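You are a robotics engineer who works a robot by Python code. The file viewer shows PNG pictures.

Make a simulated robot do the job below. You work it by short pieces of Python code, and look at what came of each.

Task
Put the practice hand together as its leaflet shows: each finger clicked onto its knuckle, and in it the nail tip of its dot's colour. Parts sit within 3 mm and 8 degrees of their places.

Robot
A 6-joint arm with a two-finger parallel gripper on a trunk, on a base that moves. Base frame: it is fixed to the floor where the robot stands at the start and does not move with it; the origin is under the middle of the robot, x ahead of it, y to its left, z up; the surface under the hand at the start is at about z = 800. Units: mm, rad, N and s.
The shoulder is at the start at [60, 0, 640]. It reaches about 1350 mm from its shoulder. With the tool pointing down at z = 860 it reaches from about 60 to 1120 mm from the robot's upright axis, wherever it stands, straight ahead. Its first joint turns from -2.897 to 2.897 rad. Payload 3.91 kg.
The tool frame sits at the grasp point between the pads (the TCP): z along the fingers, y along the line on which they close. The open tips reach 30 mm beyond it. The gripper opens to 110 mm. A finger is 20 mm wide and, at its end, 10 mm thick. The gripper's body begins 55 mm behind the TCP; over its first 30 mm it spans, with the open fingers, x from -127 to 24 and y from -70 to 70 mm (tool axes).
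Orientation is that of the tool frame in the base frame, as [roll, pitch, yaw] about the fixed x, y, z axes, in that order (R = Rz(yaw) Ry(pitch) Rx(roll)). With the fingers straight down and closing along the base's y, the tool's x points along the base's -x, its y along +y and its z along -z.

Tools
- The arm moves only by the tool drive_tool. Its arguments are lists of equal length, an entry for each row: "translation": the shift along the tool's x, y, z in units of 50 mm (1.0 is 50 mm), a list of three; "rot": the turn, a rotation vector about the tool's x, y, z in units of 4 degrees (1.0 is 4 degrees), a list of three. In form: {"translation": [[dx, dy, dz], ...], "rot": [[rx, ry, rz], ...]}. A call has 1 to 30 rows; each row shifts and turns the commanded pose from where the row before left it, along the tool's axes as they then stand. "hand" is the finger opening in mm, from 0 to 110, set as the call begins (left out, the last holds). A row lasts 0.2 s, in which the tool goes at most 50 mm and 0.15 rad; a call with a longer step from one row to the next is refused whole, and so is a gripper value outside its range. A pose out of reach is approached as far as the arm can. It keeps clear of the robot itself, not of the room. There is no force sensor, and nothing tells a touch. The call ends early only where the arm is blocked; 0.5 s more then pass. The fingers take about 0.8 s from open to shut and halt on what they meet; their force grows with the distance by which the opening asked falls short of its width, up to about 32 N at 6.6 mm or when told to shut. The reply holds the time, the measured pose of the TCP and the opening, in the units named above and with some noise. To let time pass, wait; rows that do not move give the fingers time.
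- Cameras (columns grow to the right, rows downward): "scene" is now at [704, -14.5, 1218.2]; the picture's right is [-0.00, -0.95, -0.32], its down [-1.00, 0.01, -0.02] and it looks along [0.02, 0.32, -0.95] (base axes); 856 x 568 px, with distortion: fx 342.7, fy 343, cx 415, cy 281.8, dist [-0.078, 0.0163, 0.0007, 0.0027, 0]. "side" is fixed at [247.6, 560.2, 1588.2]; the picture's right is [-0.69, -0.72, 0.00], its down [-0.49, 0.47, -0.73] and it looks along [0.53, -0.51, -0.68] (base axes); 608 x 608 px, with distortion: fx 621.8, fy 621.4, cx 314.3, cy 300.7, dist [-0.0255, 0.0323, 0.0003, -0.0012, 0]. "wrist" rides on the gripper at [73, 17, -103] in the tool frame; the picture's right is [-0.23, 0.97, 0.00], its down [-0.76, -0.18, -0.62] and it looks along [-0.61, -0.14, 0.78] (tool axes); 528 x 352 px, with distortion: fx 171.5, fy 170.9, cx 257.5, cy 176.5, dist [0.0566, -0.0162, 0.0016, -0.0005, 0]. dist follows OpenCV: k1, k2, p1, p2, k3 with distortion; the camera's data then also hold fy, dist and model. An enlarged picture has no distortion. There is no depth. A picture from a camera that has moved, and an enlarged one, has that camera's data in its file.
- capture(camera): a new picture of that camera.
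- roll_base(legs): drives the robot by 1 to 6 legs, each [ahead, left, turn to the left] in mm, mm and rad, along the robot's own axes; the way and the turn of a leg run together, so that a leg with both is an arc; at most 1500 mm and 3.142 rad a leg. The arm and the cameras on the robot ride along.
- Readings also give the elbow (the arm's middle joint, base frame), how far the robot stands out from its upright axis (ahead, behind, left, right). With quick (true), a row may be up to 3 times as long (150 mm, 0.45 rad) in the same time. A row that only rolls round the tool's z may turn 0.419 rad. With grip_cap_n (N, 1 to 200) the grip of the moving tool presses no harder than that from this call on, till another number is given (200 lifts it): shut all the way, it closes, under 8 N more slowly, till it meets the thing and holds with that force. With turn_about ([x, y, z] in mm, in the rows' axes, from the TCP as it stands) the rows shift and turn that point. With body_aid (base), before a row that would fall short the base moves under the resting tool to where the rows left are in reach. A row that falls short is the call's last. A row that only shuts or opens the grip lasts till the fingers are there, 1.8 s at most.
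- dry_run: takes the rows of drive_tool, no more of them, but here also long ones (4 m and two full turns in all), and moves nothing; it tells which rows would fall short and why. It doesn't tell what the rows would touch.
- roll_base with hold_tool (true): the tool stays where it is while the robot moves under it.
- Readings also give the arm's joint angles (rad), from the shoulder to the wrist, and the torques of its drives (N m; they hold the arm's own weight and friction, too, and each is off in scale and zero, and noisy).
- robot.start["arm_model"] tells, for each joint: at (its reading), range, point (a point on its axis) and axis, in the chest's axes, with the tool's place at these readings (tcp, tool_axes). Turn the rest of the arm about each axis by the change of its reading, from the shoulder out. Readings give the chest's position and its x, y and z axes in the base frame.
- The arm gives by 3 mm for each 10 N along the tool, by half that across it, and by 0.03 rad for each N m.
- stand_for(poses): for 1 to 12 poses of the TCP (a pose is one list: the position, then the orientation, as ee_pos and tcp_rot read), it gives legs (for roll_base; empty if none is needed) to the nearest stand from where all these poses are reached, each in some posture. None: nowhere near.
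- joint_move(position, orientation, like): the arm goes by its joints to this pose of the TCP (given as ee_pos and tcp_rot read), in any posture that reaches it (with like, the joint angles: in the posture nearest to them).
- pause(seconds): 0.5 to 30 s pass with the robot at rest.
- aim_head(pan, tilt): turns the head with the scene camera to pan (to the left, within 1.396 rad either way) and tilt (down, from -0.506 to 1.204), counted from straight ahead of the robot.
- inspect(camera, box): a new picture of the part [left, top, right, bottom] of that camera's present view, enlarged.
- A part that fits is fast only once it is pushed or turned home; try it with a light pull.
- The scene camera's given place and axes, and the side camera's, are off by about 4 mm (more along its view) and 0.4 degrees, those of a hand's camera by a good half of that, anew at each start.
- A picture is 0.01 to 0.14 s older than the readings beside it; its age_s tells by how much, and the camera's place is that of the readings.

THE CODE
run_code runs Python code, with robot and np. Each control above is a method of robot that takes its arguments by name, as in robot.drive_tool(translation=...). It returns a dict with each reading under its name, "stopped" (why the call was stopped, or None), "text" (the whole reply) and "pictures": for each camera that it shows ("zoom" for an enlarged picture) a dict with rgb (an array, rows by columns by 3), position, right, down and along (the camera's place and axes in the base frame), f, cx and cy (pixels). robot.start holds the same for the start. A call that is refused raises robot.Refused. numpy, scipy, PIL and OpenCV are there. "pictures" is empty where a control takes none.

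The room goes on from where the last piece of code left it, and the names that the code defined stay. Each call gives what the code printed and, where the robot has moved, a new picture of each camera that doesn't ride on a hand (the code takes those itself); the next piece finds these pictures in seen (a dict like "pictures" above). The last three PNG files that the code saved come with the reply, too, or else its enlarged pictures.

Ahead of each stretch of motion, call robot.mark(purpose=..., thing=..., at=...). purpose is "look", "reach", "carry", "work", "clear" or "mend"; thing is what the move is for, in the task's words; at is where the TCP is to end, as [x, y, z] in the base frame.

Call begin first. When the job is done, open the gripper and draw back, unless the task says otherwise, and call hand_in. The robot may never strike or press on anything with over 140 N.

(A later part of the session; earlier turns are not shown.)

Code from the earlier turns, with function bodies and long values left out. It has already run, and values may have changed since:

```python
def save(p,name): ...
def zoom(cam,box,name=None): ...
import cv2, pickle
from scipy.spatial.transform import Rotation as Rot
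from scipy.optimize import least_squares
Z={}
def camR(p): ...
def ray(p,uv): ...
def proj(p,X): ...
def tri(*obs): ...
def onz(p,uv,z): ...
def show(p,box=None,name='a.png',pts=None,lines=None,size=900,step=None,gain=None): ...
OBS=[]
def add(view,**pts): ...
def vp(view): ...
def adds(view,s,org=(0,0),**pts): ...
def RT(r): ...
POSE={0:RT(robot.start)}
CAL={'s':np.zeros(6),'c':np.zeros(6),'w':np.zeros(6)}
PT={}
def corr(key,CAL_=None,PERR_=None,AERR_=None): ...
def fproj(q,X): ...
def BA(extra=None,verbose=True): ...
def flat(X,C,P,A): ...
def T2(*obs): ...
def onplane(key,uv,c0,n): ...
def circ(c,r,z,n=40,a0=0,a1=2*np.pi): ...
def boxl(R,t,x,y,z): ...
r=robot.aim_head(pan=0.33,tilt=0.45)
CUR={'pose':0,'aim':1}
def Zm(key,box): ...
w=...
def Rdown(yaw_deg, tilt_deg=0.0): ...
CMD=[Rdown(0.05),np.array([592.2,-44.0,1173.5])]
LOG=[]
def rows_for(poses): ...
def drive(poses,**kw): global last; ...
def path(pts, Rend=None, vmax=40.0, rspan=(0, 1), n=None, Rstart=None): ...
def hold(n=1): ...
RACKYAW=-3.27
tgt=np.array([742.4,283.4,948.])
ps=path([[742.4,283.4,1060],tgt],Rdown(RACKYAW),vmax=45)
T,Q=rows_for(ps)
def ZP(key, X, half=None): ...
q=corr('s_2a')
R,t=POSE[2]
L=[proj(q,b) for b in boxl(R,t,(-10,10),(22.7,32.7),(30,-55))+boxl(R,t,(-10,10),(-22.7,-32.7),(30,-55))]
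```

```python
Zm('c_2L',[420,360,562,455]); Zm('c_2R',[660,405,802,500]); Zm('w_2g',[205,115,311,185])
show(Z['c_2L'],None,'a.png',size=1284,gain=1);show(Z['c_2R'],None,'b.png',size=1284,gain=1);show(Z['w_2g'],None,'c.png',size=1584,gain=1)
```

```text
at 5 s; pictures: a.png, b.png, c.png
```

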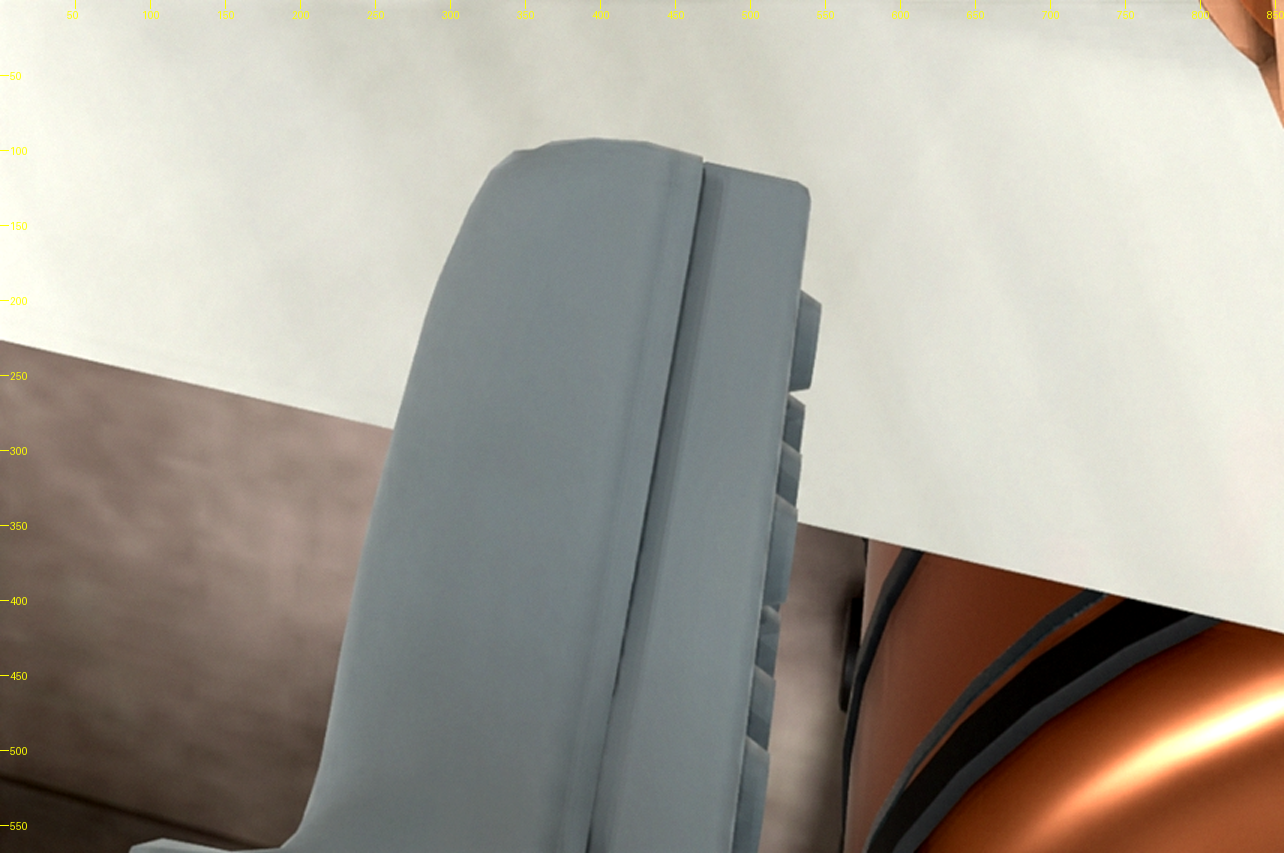

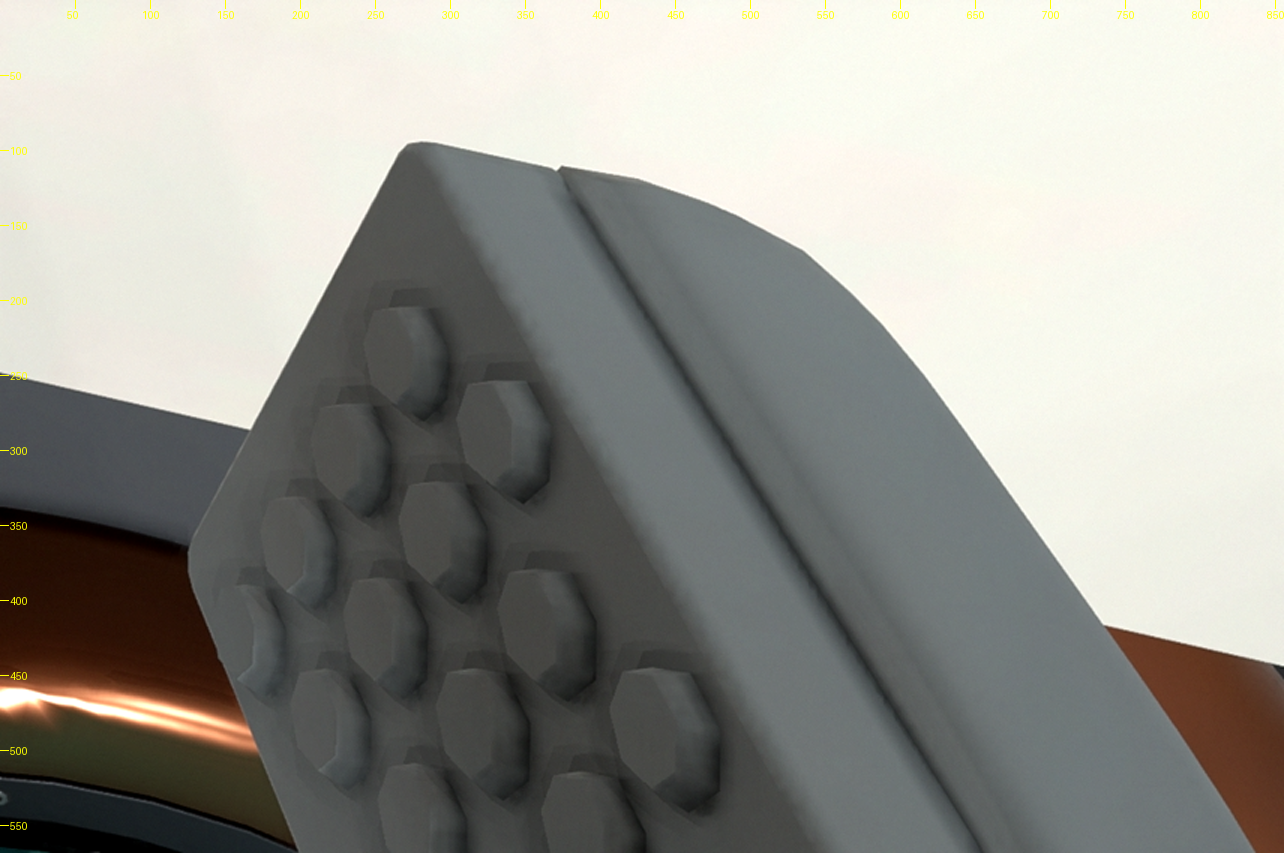

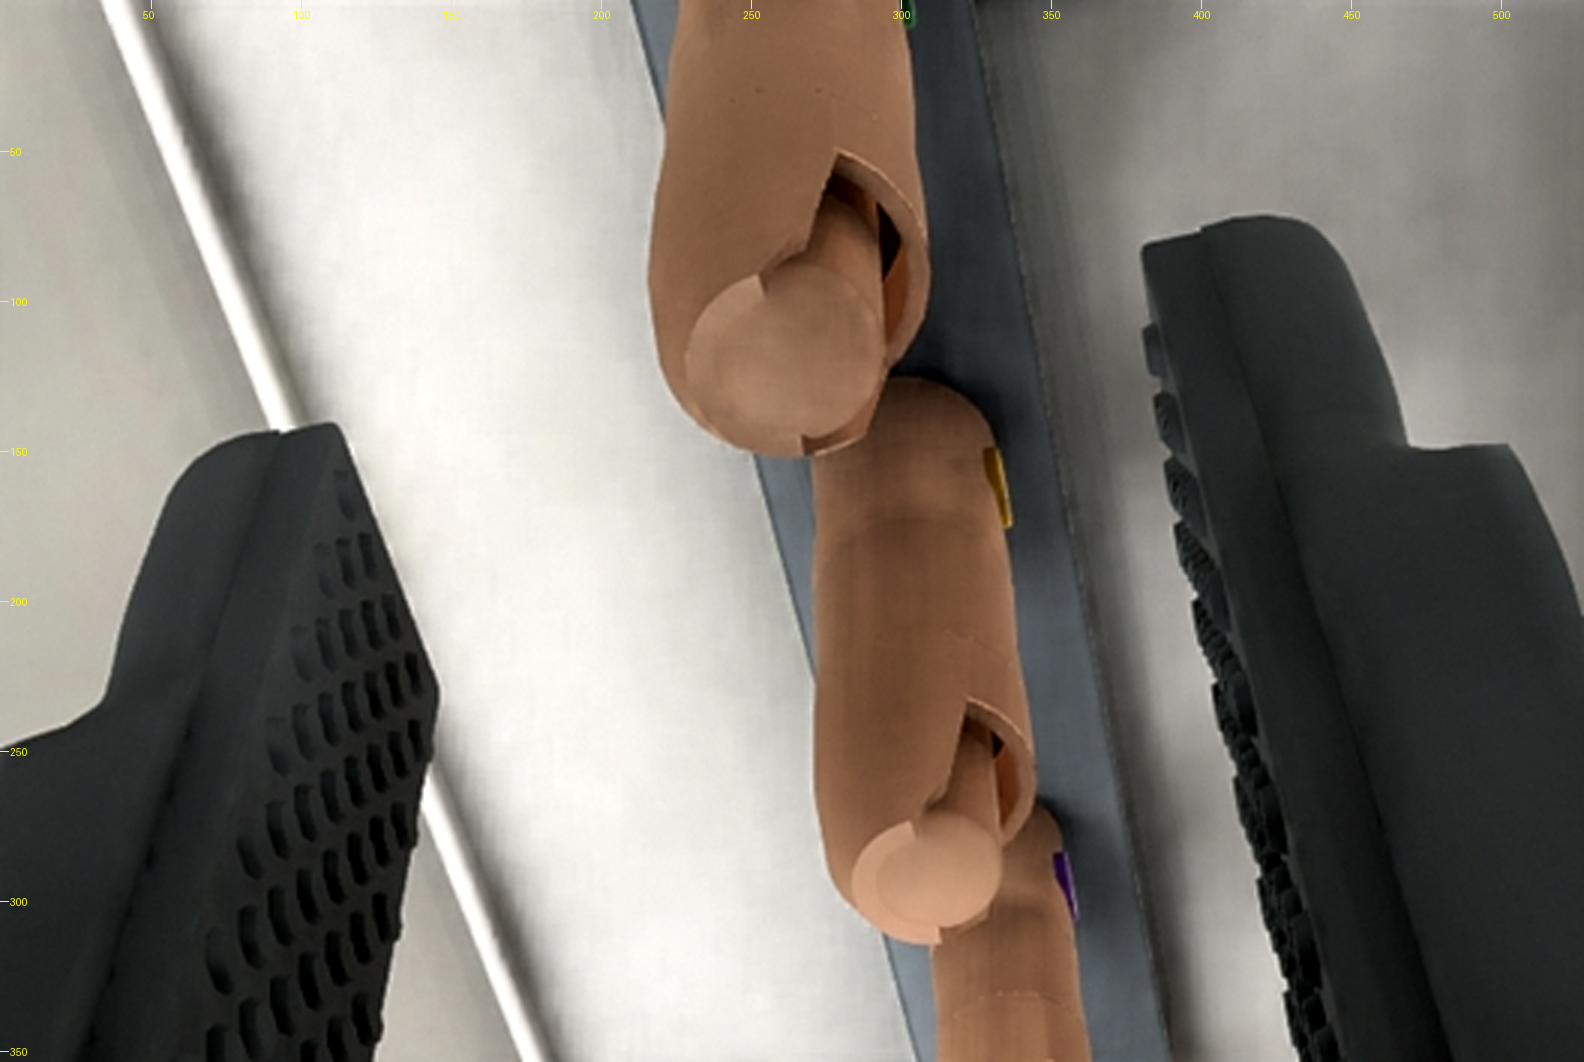

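```python
adds('c_2b',1.5,fgAi=(581,623),fgAo=(590,597),fgBi=(540,762),fgBo=(537,785),K2=(238,326))
adds('w_2g',3,fgAi=(802,436),fgAo=(803,454),fgBi=(765,293),fgBo=(758,274),fgBc=(837,149))
adds('s_2a',2,fgAi=(651,729),fgAo=(644,719),fgBi=(712,795),fgBo=(721,806),fgBc=(697,937))
adds('c_2a',1.5,K3=(533,667),K4=(214,620),Sr1=(318,181),Sr2=(409,190),Sr3=(411,434))
adds('w_2a',2,K1=(145,269),K2=(328,223),K3=(750,118),K4=(907,76),Sr3=(805,219),Sr4=(846,210),Sr2=(804,330))
adds('s_r',2,Sr1=(219,852),Sr4=(293,947),Sr3=(338,921))
sc=lambda v,s:((v[0]+.5)/s-.5,(v[1]+.5)/s-.5)
# pad corners: (view, sx, sy, opening, uv)
PADS=[('c_2L',-1,1,45.2,sc((811,184),1.5)),('c_2R',-1,-1,45.2,sc((410,140),1.5)),('c_2R',1,-1,45.2,sc((186,553),1.5)),('w_2g',1,-1,45.2,sc((337,421),3)),('w_2g',-1,-1,45.2,sc((440,692),3)),('w_2g',1,1,45.2,sc((1141,244),3))]
def nomE(key):
    R,t=POSE[Z[key]['pose']]; return camR(Z[key])@R, R.T@(Z[key]['position']-t)
E0={'w':nomE('w_h'),'c0':nomE('c_h'),'c1':nomE('c_h1')}
EX={k:np.zeros(6) for k in E0}; EX['s']=CAL['s'].copy(); PERR={}; PADP=np.array([9.5,0.5,30.])
def ckey(key): return 's' if key[0]=='s' else ('w' if key[0]=='w' else 'c%d'%Z[key]['aim'])
def rv(v): return cv2.Rodrigues(np.array(v,float))[0]
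def tool(i,P=None):
    P=PERR if P is None else P; R,t=POSE[i]
    if i in P: return rv(P[i][3:])@R,t+P[i][:3]
    return R,t
def camT(key,E=None):
    # camera in the tool frame
    E=EX if E is None else E; c=ckey(key); R,t=E0[c]; e=E[c]
    q={k:v for k,v in Z[key].items() if k!='_R'}; R=rv(e[3:])@R
    q.update(position=t+e[:3],right=R[0],down=R[1],along=R[2]); return q
def corr(key,E=None,P=None):
    E=EX if E is None else E; p=Z[key]
    if key[0]=='s':
        if '_R' not in p: p['_R']=camR(p)
        R=p['_R']; e=E['s']; pos=p['position']+R.T@e[:3]; R=rv(e[3:])@R
        q=dict(p)
    else:
        q=camT(key,E); Rt,tt=tool(p['pose'],P); pos=tt+Rt@q['position']; R=np.array([q['right'],q['down'],q['along']])@Rt.T
    q.update(position=pos,right=R[0],down=R[1],along=R[2]); return q
def BA(extra=None,verbose=True,sp=0.7,sr=0.002):
    global PADP
    cnt={}
    for o in OBS: cnt[o[0]]=cnt.get(o[0],0)+1
    names=sorted(k for k in cnt if cnt[k]>=2); obs=[o for o in OBS if o[0] in names]
    views=sorted({o[1] for o in obs}); poses=sorted({Z[v]['pose'] for v in views if v[0]!='s'}); ek=sorted(EX)
    for n in names:
        if n not in PT: PT[n]=tri(*[(corr(o[1]),o[2]) for o in obs if o[0]==n])[0]
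    byv={v:([names.index(o[0]) for o in obs if o[1]==v],np.array([o[2] for o in obs if o[1]==v],float)) for v in views}
    x0=np.concatenate([EX[k] for k in ek]+[PERR.get(i,np.zeros(6)) for i in poses]+[PADP]+[PT[n] for n in names])
    def un(x):
        i=0;E={};P={}
        for k in ek: E[k]=x[i:i+6]; i+=6
        for k in poses: P[k]=x[i:i+6]; i+=6
        return E,P,x[i:i+3],x[i+3:].reshape(-1,3)
    def res(x,det=False):
        E,P,pd,X=un(x); r=[]; D={}
        for v in views:
            idx,uv=byv[v]; q=corr(v,E,P); e=fproj(q,X[idx])-uv
            dist=np.linalg.norm(X[idx]-q['position'],axis=1); sig=np.hypot(0.9,0.12*q['f']/dist)
            e=e/sig[:,None]; r.append(e.ravel()); D[v]=e
        pe=[]
        for v,sx,sy,wd,uv in PADS:
            q=camT(v,E); e=fproj(q,np.array([[sx*pd[0],sy*(wd/2+pd[1]),pd[2]]]))[0]-uv; pe.append(e/np.hypot(1,.15*q['f']/110))
        if det: return D,pe
        r+=pe; r.append((pd-[9.5,.5,30])/[1,.5,.2])
        sg=np.array([4,4,5,.007,.007,.007])
        for k in ek: r.append(E[k]/sg)
        for k in poses: r.append(P[k]/np.array([sp,sp,sp,sr,sr,sr]))
        if extra: r.append(np.array(extra(dict(zip(names,X)),None,None,None),float))
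        return np.concatenate(r)
    s=least_squares(res,x0,x_scale='jac',loss='soft_l1',f_scale=2.0,max_nfev=25)
    E,P,pd,X=un(s.x); EX.update({k:v.copy() for k,v in E.items()}); PERR.update(P); PADP=pd.copy(); PT.update(dict(zip(names,X)))
    if verbose:
        D,pe=res(s.x,True)
        print(' '.join('%s %.2f'%(v,np.sqrt((D[v]**2).sum(1).mean())) for v in views))
        print([(v,names[i],D[v][j].round(1).tolist()) for v in views for j,i in enumerate(byv[v][0]) if np.linalg.norm(D[v][j])>2])
        print('pads',PADP,np.round(pe,1).tolist())
        for k in ek: print(k,EX[k][:3],np.degrees(EX[k][3:]))
        for k in poses: print('pose',k,PERR[k][:3],np.degrees(PERR[k][3:]))
np.set_printoptions(precision=2)
import time; t_=time.time(); BA(flat); print(time.time()-t_)
for k in PT:
    if k[:2] in('fg','Sr') or k[0]=='K': print(k,PT[k])
for c in 'YGBPR': print(c,np.mean([PT[c+str(i)] for i in range(1,5)],0))
```

```text
c_1 2.23 c_2 1.01 c_2a 7.89 c_2b 6.36 c_h 1.38 c_h1 1.08 c_l 0.39 c_l2 0.81 c_r1 1.14 s_2a 2.96 s_f2 0.56 s_h 0.73 s_l 0.47 s_l2 0.93 s_n2 1.07 s_r 3.86 s_t 0.21 w_2a 4.27 w_2g 3.29 w_h 0.65 w_r2 1.37
[('c_1', 'K3', [-2.1, 1.0]), ('c_1', 'K4', [-1.9, 1.3]), ('c_1', 'K2', [-2.9, 0.5]), ('c_2a', 'K3', [-2.2, -11.1]), ('c_2a', 'K4', [-2.5, -12.4]), ('c_2a', 'Sr1', [-4.0, -0.5]), ('c_2a', 'Sr3', [-2.3, -1.2]), ('c_2b', 'fgAi', [4.4, 0.6]), ('c_2b', 'fgAo', [5.4, 0.6]), ('c_2b', 'fgBi', [5.4, 0.6]), ('c_2b', 'fgBo', [3.9, 0.5]), ('c_2b', 'K2', [5.0, -9.1]), ('c_h', 'P1', [2.0, 0.8]), ('c_h', 'P4', [2.2, -0.5]), ('s_2a', 'fgAi', [-3.5, 0.6]), ('s_2a', 'fgAo', [-3.3, 0.9]), ('s_2a', 'fgBi', [-3.0, 1.1]), ('s_2a', 'fgBo', [-3.0, 0.4]), ('s_r', 'K3', [2.8, -0.6]), ('s_r', 'K4', [3.1, -1.8]), ('s_r', 'Sr1', [6.8, 0.1]), ('s_r', 'Sr3', [6.7, -1.9]), ('w_2a',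 'K2', [-2.7, -2.5]), ('w_2a', 'K3', [-2.1, -4.7]), ('w_2a', 'K4', [0.4, -4.8]), ('w_2a', 'Sr3', [-0.6, -7.5]), ('w_2g', 'fgAi', [3.6, -1.4]), ('w_2g', 'fgAo', [3.8, -1.0]), ('w_2g', 'fgBi', [3.0, -0.8]), ('w_2g', 'fgBo', [3.4, -1.6])]
pads [ 8.59 -0.96 29.7 ] [[30.6, -1.3], [29.6, -1.8], [27.6, -3.9], [3.3, 8.3], [0.9, 2.0], [-10.0, 11.8]]
c0 [-0.62 -3.71 -3.72] [-0.2  -0.05 -0.02]
c1 [-0.64 -3.1  -0.42] [-0.06 -0.11  0.22]
s [-1.04  0.16 -1.67] [ 0.32 -0.08  0.23]
w [-0.06  1.37  0.14] [ 0.06 -0.05  0.13]
pose 0 [ 0.57 -0.84  2.39] [-0.   -0.09 -0.08]
pose 1 [ 4.8  -1.66  2.01] [ 0.08 -0.09 -0.28]
pose 2 [-0.32 -1.03 -0.47] [-0.01 -0.14 -0.15]
15.383588552474976
K1 [718.94 271.18 820.34]
K1b [718.96 270.93 802.97]
K2 [720.29 300.25 820.46]
K3 [723.94 363.61 820.49]
K4 [725.22 386.42 820.4 ]
K5 [969.69 285.56 820.68]
K7 [973.41 349.88 820.04]
Sr1 [755.72 375.92 822.37]
Sr2 [756.3  368.41 825.11]
Sr3 [739.   370.71 821.94]
Sr4 [742.06 377.38 819.59]
fgAi [748.48 284.88 901.92]
fgAo [749.97 284.55 901.67]
fgBc [736.77 289.79 886.28]
fgBi [738.69 285.18 901.22]
fgBo [737.18 285.29 901.31]
Y [701.84  30.72 965.58]
G [700.14   7.86 970.73]
B [698.4  -14.97 966.82]
P [696.67 -37.63 957.92]
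R [704.15  60.15 911.39]
at 5 s; pictures: none, as the robot has not moved
```

```python
_ls=__import__('scipy.optimize').optimize.least_squares
class _S: pass
def least_squares(fun,x0,iters=8,**kw):
    x=x0.copy(); lam=1e-6
    for it in range(iters):
        r=fun(x); wgt=1/np.sqrt(np.maximum(1,np.abs(r)/2.5)) if it>=3 else np.ones_like(r)
        J=np.empty((len(r),len(x)))
        for j in range(len(x)):
            d=x.copy(); d[j]+=1e-5; J[:,j]=(fun(d)-r)/1e-5
        J*=wgt[:,None]; H=J.T@J
        dx=-np.linalg.solve(H+lam*np.diag(np.diag(H))*1e-3,J.T@(r*wgt)); x=x+dx
        if it>=4 and np.abs(dx).max()<5e-3: break
    s=_S(); s.x=x; s.H=H; return s
t_=time.time(); BA(flat); print(time.time()-t_)
for k in PT:
    if k[:2] in('fg','Sr') or k[0]=='K': print(k,PT[k])
for c in 'YGBPR': print(c,np.mean([PT[c+str(i)] for i in range(1,5)],0))
```

```text
c_1 0.42 c_2 0.83 c_2a 0.52 c_2b 0.21 c_h 1.20 c_h1 0.83 c_l 0.22 c_l2 0.23 c_r1 0.50 s_2a 0.47 s_f2 0.52 s_h 0.76 s_l 0.25 s_l2 0.38 s_n2 0.80 s_r 0.40 s_t 0.26 w_2a 0.93 w_2g 0.31 w_h 0.50 w_r2 0.65
[('c_h', 'P1', [1.9, 1.0]), ('c_h', 'P4', [2.0, -0.2])]
pads [ 9.52  0.91 30.02] [[0.0, 0.4], [-0.1, -0.7], [0.2, 0.5], [0.2, 0.2], [-0.0, -0.6], [-0.0, 0.4]]
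c0 [-2.02 -5.76 -5.93] [-0.11  0.09 -0.17]
c1 [-6.36 -5.21 -4.18] [-0.18  0.08 -0.12]
s [-1.28 -1.   -0.59] [ 0.35 -0.08  0.14]
w [-0.17  0.26 -1.7 ] [ 0.21 -0.05  0.09]
pose 0 [ 0.57 -0.    0.21] [ 0.05 -0.07 -0.06]
pose 1 [-0.08  0.12 -0.03] [-0.   -0.01 -0.03]
pose 2 [-0.53 -0.14 -0.2 ] [-0.05  0.04  0.04]
4.106931209564209
K1 [719.78 270.94 821.27]
K1b [719.88 270.77 803.91]
K2 [721.43 299.9  821.13]
K3 [725.31 363.77 821.  ]
K4 [726.59 386.8  820.99]
K5 [970.32 285.05 821.5 ]
K7 [974.21 349.33 820.87]
Sr1 [759.15 376.29 821.35]
Sr2 [758.67 370.33 820.82]
Sr3 [741.82 371.3  820.96]
Sr4 [742.2  377.24 821.48]
fgAi [750.11 283.29 901.14]
fgAo [751.64 283.   900.84]
fgBc [737.28 289.5  887.44]
fgBi [740.05 283.83 900.78]
fgBo [738.51 283.82 900.89]
Y [702.6   30.51 965.75]
G [700.88   7.61 970.83]
B [699.09 -15.26 966.87]
P [697.32 -37.93 957.95]
R [704.89  60.   911.72]
at 5 s; pictures: none, as the robot has not moved
```

```python
def T2(*obs): return tri(*[(corr(k),uv) for k,uv in obs])
def TT(*obs): return tri(*[(camT(k),uv) for k,uv in obs])
drive(path([[744.2,283.3,894.5]],vmax=20))
def toolzoom(key,Xt,half=None):
    full=key[0]+'_F%d'%CUR['pose']
    if full not in Z: Zm(full,None)
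    u,v=proj(camT(full),Xt); H,W=Z[full]['rgb'].shape[:2]
    hw=W/12 if half is None else half; hh=hw*H/W
    u=np.clip(u,hw,W-hw); v=np.clip(v,hh,H-hh)
    return Zm(key,[u-hw,v-hh,u+hw,v+hh])
toolzoom('c_3',[0,0,0],90); toolzoom('w_3',[0,0,10],50)
show(Z['c_3'],None,'a.png',size=1284,pts=[proj(camT('c_3'),[0,0,-5])]); show(Z['w_3'],None,'b.png',size=1056,pts=[proj(camT('w_3'),[0,0,-5])])
```

```text
pose 3 t 6.8 stopped None pos [743.3 285.1 896.7] meas-cmd [-0.9  1.8  2.2] rot err deg [-0.31  0.13  0.03] w 45.4 tq [0.09, -38.08, 0.79, -19.99, -0.09, -0.31, 0.49]
at 7 s; pictures: scene, side, a.png, b.png
```

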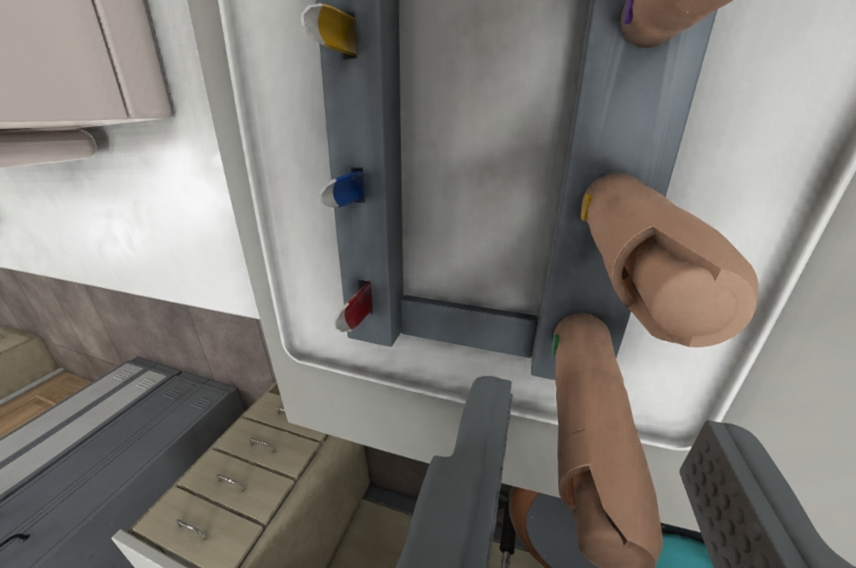

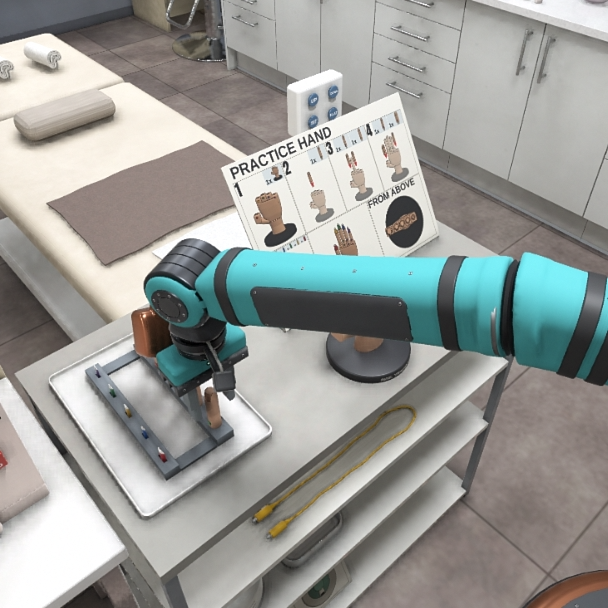

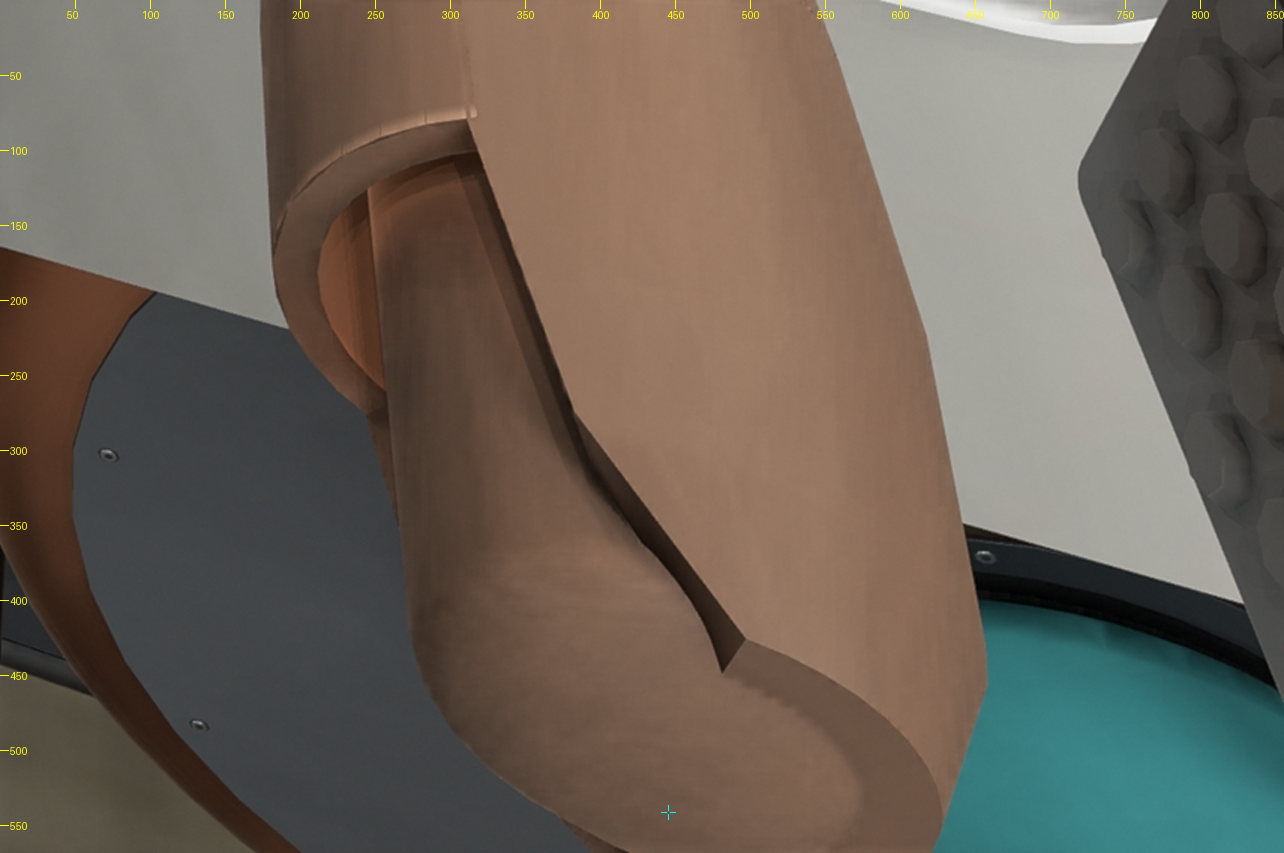

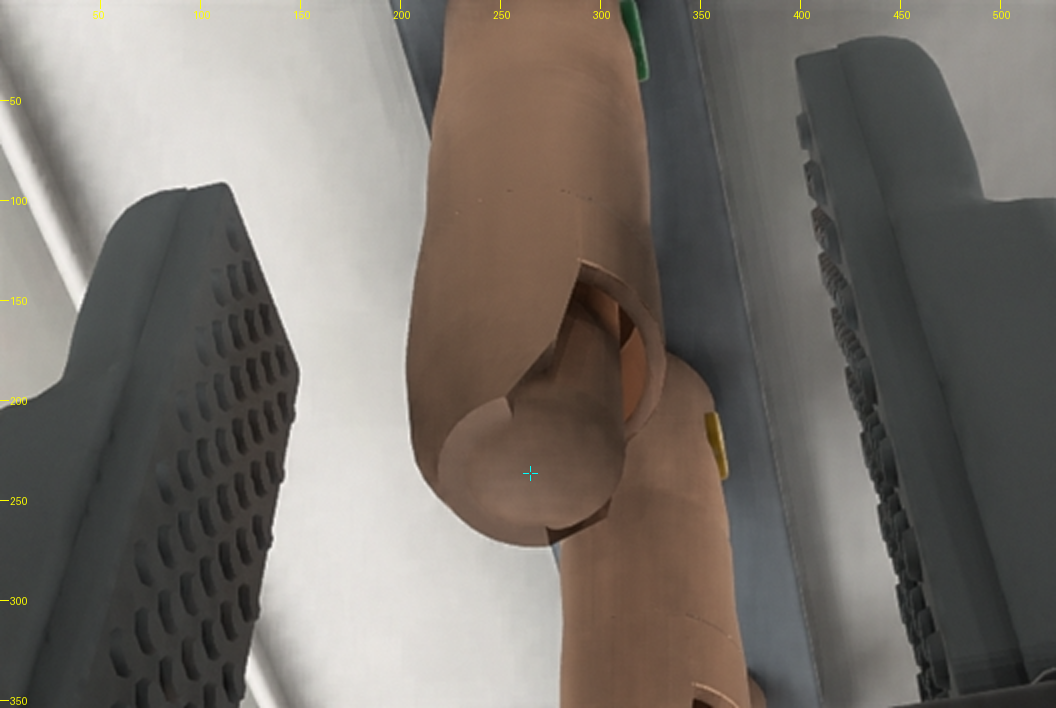

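```python
adds('c_3',1.5,fgAi=(722,673),fgAo=(746,639))
adds('w_3',2,fgAi=(547,529),fgAo=(549,544),fgBi=(512,415),fgBo=(506,398),fgBc=(580,260))
print(TT(('c_3',sc((722,673),1.5)),('w_3',sc((547,529),2))),TT(('c_3',sc((746,639),1.5)),('w_3',sc((549,544),2))))
Zm('c_3a',[325,265,467,360]); Zm('w_3a',[235,25,375,118])
show(Z['c_3a'],None,'a.png',size=1284,pts=proj(corr('c_3a'),[PT[k] for k in('K3','K4','Sr1','Sr2','Sr3')]))
show(Z['w_3a'],None,'b.png',size=1056,pts=proj(corr('w_3a'),[PT[k] for k in('K1','K2','K3','K4','Sr2','Sr3','Sr4')]))
R,t=POSE[3]; print(R.T@(Z['c_3']['position']-t), R.T@(Z['w_3']['position']-t))
```

```text
(array([-5.65, -0.16, -4.13]), [0.01, 0.01]) (array([-7.16, -0.39, -3.95]), [0.02, 0.02])
[-68.47  29.09 -42.  ] [  72.54   17.46 -103.45]
at 7 s; pictures: a.png, b.png
```

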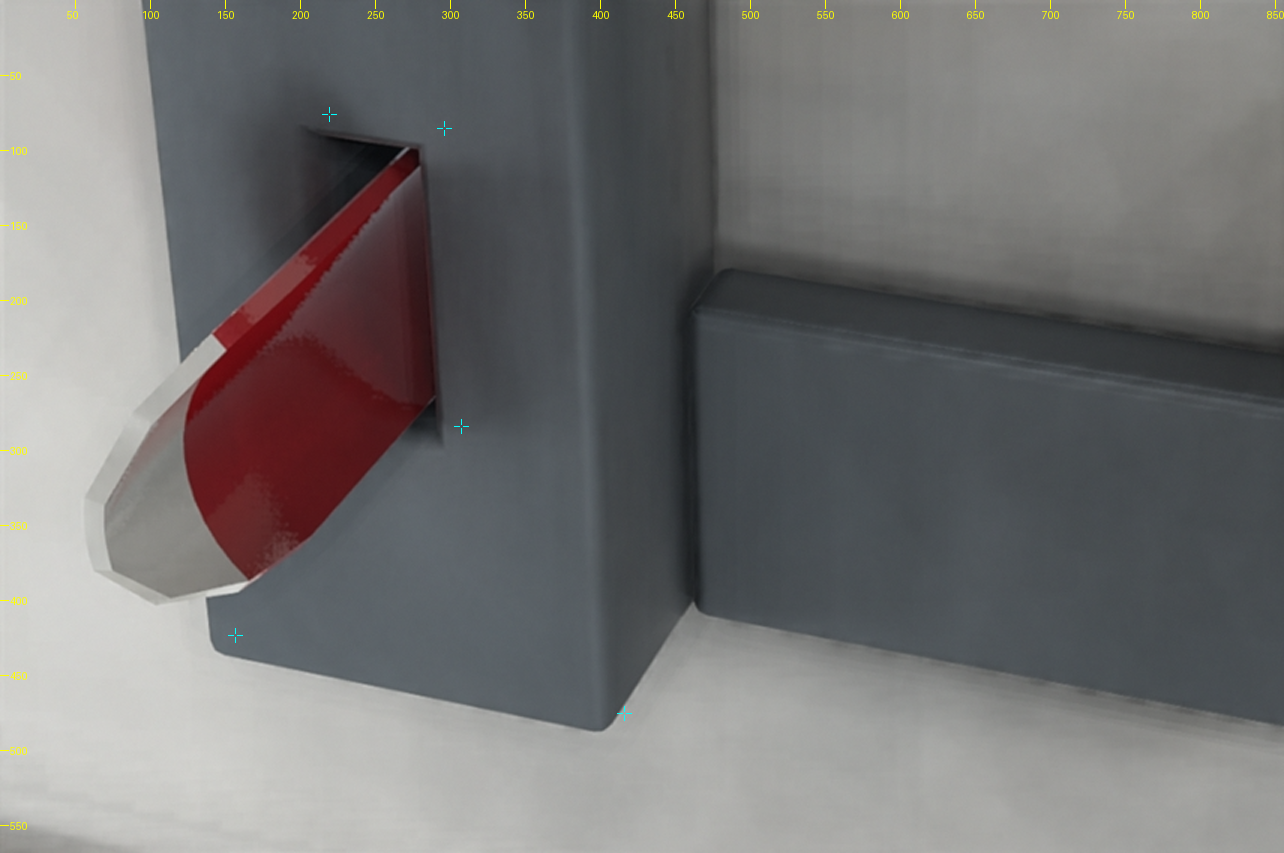

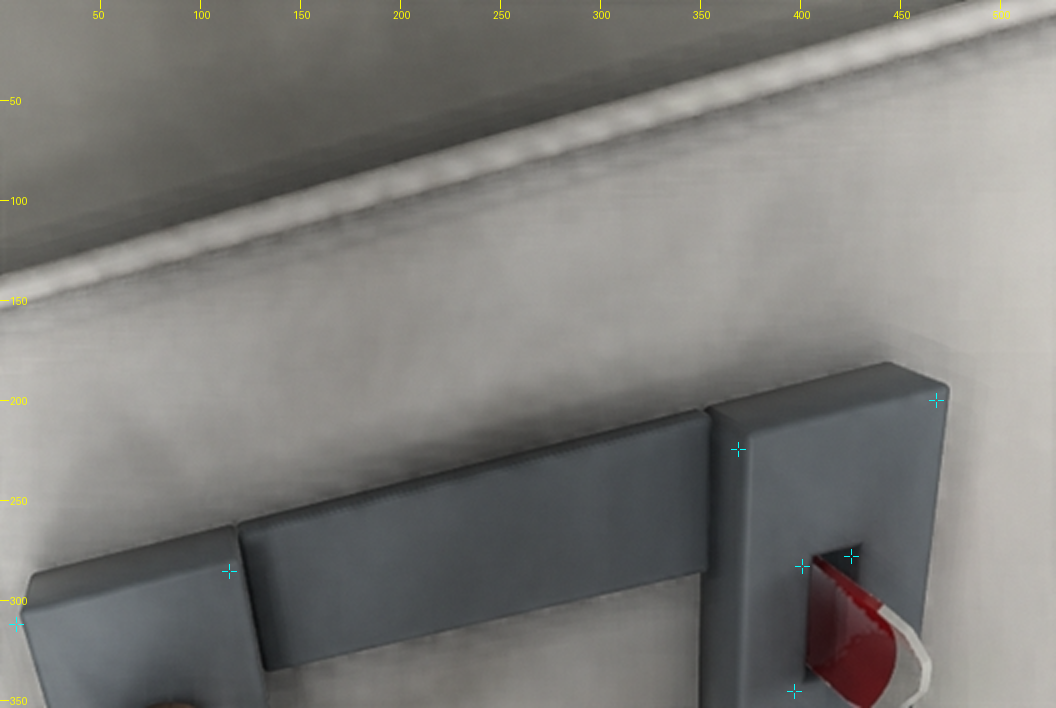

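```python
adds('c_3a',1.5,K3=(604,725),K4=(215,649),Sr1=(308,129),Sr2=(423,145),Sr3=(442,445))
adds('w_3a',2,K1=(22,613),K2=(239,560),K3=(748,437),K4=(947,386),Sr3=(811,555),Sr4=(861,543),Sr2=(805,682))
BA(flat,sp=1.0)
SOCK={c:np.mean([PT[c+str(i)] for i in range(1,5)],0) for c in 'YGBPR'}
d=np.polyfit([SOCK[c][1] for c in SOCK],[SOCK[c][0] for c in SOCK],1)[0]
HANDYAW=90-np.degrees(np.arctan(d)); print(SOCK,HANDYAW)
ur=(PT['K5']-PT['K2']+PT['K7']-PT['K3']); print(np.degrees(np.arctan2(ur[1],ur[0])))
drive(hold(1),hand=0)
toolzoom('c_4',[0,0,10],100); toolzoom('w_4',[0,0,10],44)
show(Z['c_4'],None,'a.png',size=1284); show(Z['w_4'],None,'b.png',size=1056)
```

```text
c_1 0.47 c_2 0.82 c_2a 0.51 c_2b 0.37 c_3 0.27 c_3a 0.59 c_h 1.20 c_h1 0.83 c_l 0.22 c_l2 0.22 c_r1 0.59 s_2a 0.43 s_f2 0.47 s_h 0.76 s_l 0.25 s_l2 0.37 s_n2 0.84 s_r 0.54 s_t 0.25 w_2a 0.93 w_2g 0.43 w_3 0.26 w_3a 0.58 w_h 0.50 w_r2 0.64
[('c_h', 'P1', [1.9, 1.0])]
pads [ 9.51  0.92 30.02] [[-0.0, 0.1], [0.0, -0.5], [0.0, 0.5], [0.3, 0.2], [-0.0, -0.8], [-0.1, 0.5]]
c0 [-1.94 -5.66 -6.05] [-0.09  0.09 -0.12]
c1 [-6.4  -5.18 -4.14] [-0.11  0.1  -0.06]
s [-0.77 -0.69 -1.15] [ 0.35 -0.04  0.19]
w [-0.11  0.29 -2.02] [ 0.17 -0.06  0.12]
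pose 0 [0.61 0.15 0.17] [ 0.07 -0.05 -0.04]
pose 1 [-0.1   0.29  0.02] [-0.01 -0.02 -0.03]
pose 2 [-1.05  0.35 -0.32] [-0.04  0.04  0.05]
pose 3 [ 0.51 -0.82  0.06] [-0.01 -0.01 -0.  ]
{'Y': array([702.36,  30.88, 965.66]), 'G': array([700.67,   7.97, 970.74]), 'B': array([698.91, -14.91, 966.78]), 'P': array([697.15, -37.6 , 957.85]), 'R': array([704.58,  60.4 , 911.64])} 85.67295225048568
-3.3120549864535165
pose 4 t 7.4 stopped None pos [743.2 285.1 896.8] meas-cmd [-1.   1.8  2.3] rot err deg [-0.25  0.19  0.03] w 18.7 tq [-0.52, -38.63, 0.85, -21.56, -0.04, -0.21, 0.56]
at 7 s; pictures: scene, side, a.png, b.png
```

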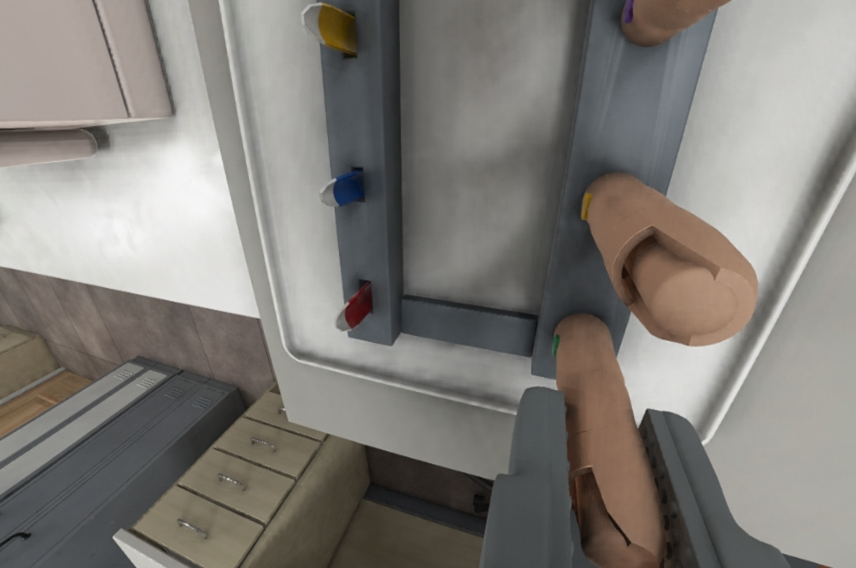

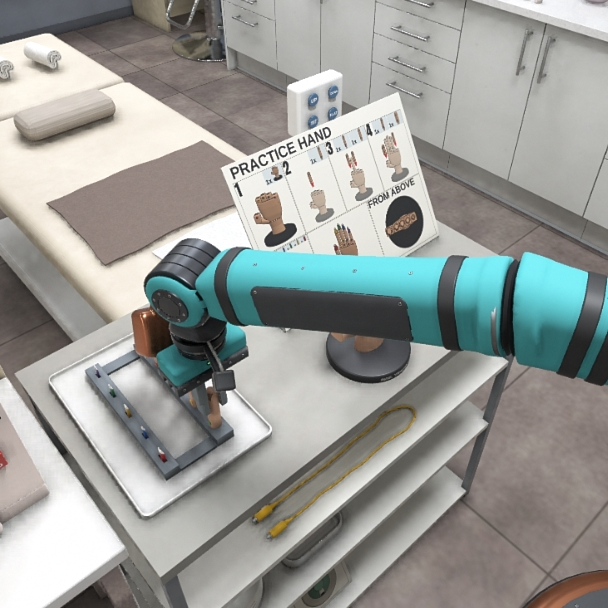

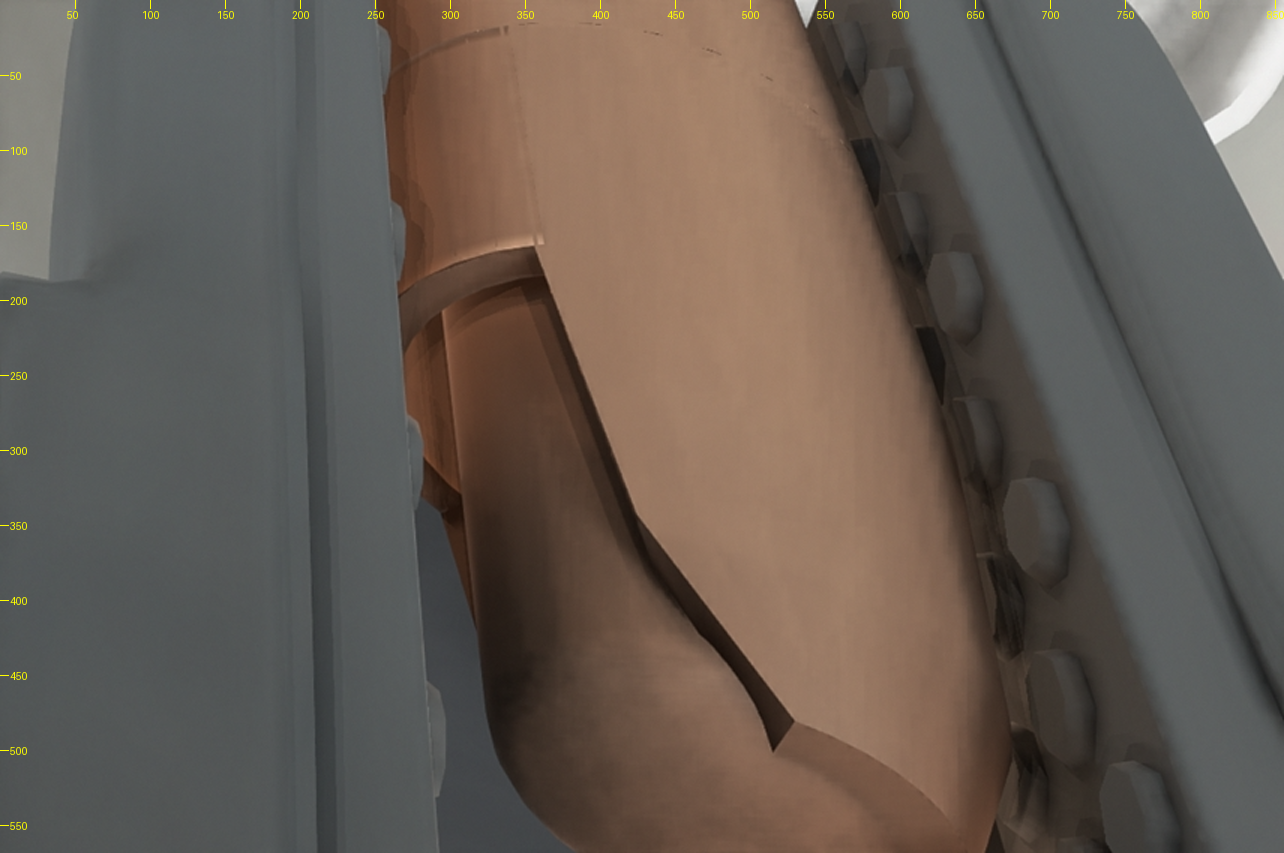

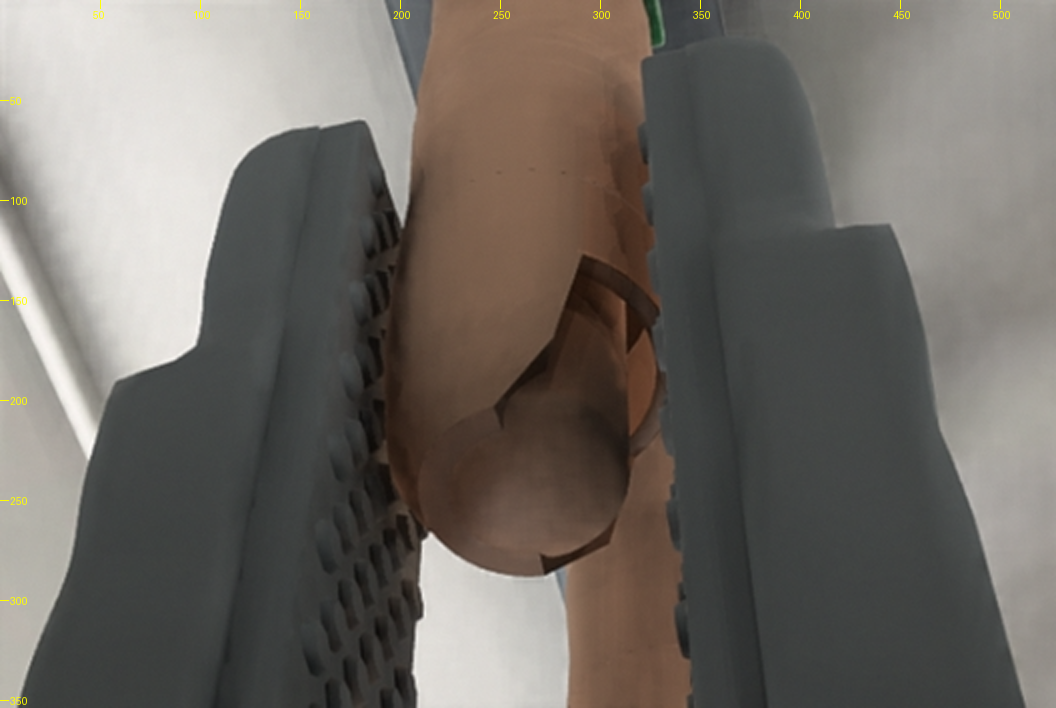

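```python
def lin(target,n,R=None,start=None):
    R0_,t0_=start if start else CMD
    R=R0_ if R is None else R; w=Rot.from_matrix(R0_.T@R).as_rotvec()
    return [(R0_@rv(w*i/n),t0_+(np.array(target,float)-t0_)*i/n) for i in range(1,n+1)]
def chain(first,pts,**kw):
    keep=[CMD[0].copy(),CMD[1].copy()]
    CMD[0],CMD[1]=first[-1]
    try: o=path(pts,**kw)
    finally: CMD[0],CMD[1]=keep
    return first+o
up=[(CMD[0],CMD[1]+[0,0,z]) for z in (4,12,26)]
tg=np.array([700.3,7.0,1068.])
ps=chain(up,[CMD[1]+[0,0,190],tg+[0,40,75],tg],Rend=Rdown(HANDYAW),vmax=42,rspan=(0.03,0.93))
print(len(ps)); print(np.array([p[1] for p in ps]).round(0))
T,Q=rows_for(ps); print(robot.dry_run(translation=T,rot=Q)['text'])
robot.mark(purpose='carry',thing='middle finger (green dot)',at=[700,8,1046])
drive(ps)
toolzoom('c_5',[0,0,88]); toolzoom('w_5',[0,0,88]); ZP('s_5',SOCK['G']+[0,0,15],45)
show(Z['c_5'],None,'a.png',size=1284); show(Z['w_5'],None,'b.png',size=1056); show(Z['s_5'],None,'c.png',size=912)
```

```text
20
[[ 744.  283.  898.]
 [ 744.  283.  906.]
 [ 744.  283.  920.]
 [ 744.  283.  932.]
 [ 744.  281.  946.]
 [ 743.  277.  965.]
 [ 742.  270.  985.]
 [ 740.  258. 1007.]
 [ 737.  241. 1028.]
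 [ 733.  221. 1048.]
 [ 729.  196. 1066.]
 [ 724.  170. 1080.]
 [ 719.  142. 1090.]
 [ 715.  114. 1097.]
 [ 710.   87. 1100.]
 [ 707.   63. 1099.]
 [ 704.   41. 1095.]
 [ 702.   25. 1087.]
 [ 701.   13. 1077.]
 [ 700.    7. 1068.]]
every row is in reach
pose 5 t 12.5 stopped None pos [ 698.7    7.6 1070.2] meas-cmd [-1.6  0.6  2.2] rot err deg [-0.1   0.21 -0.04] w 18.3 tq [-1.45, -27.66, 0.54, -20.49, 0.17, -0.26, 0.6]
at 13 s; pictures: scene, side, a.png, b.png, c.png
```

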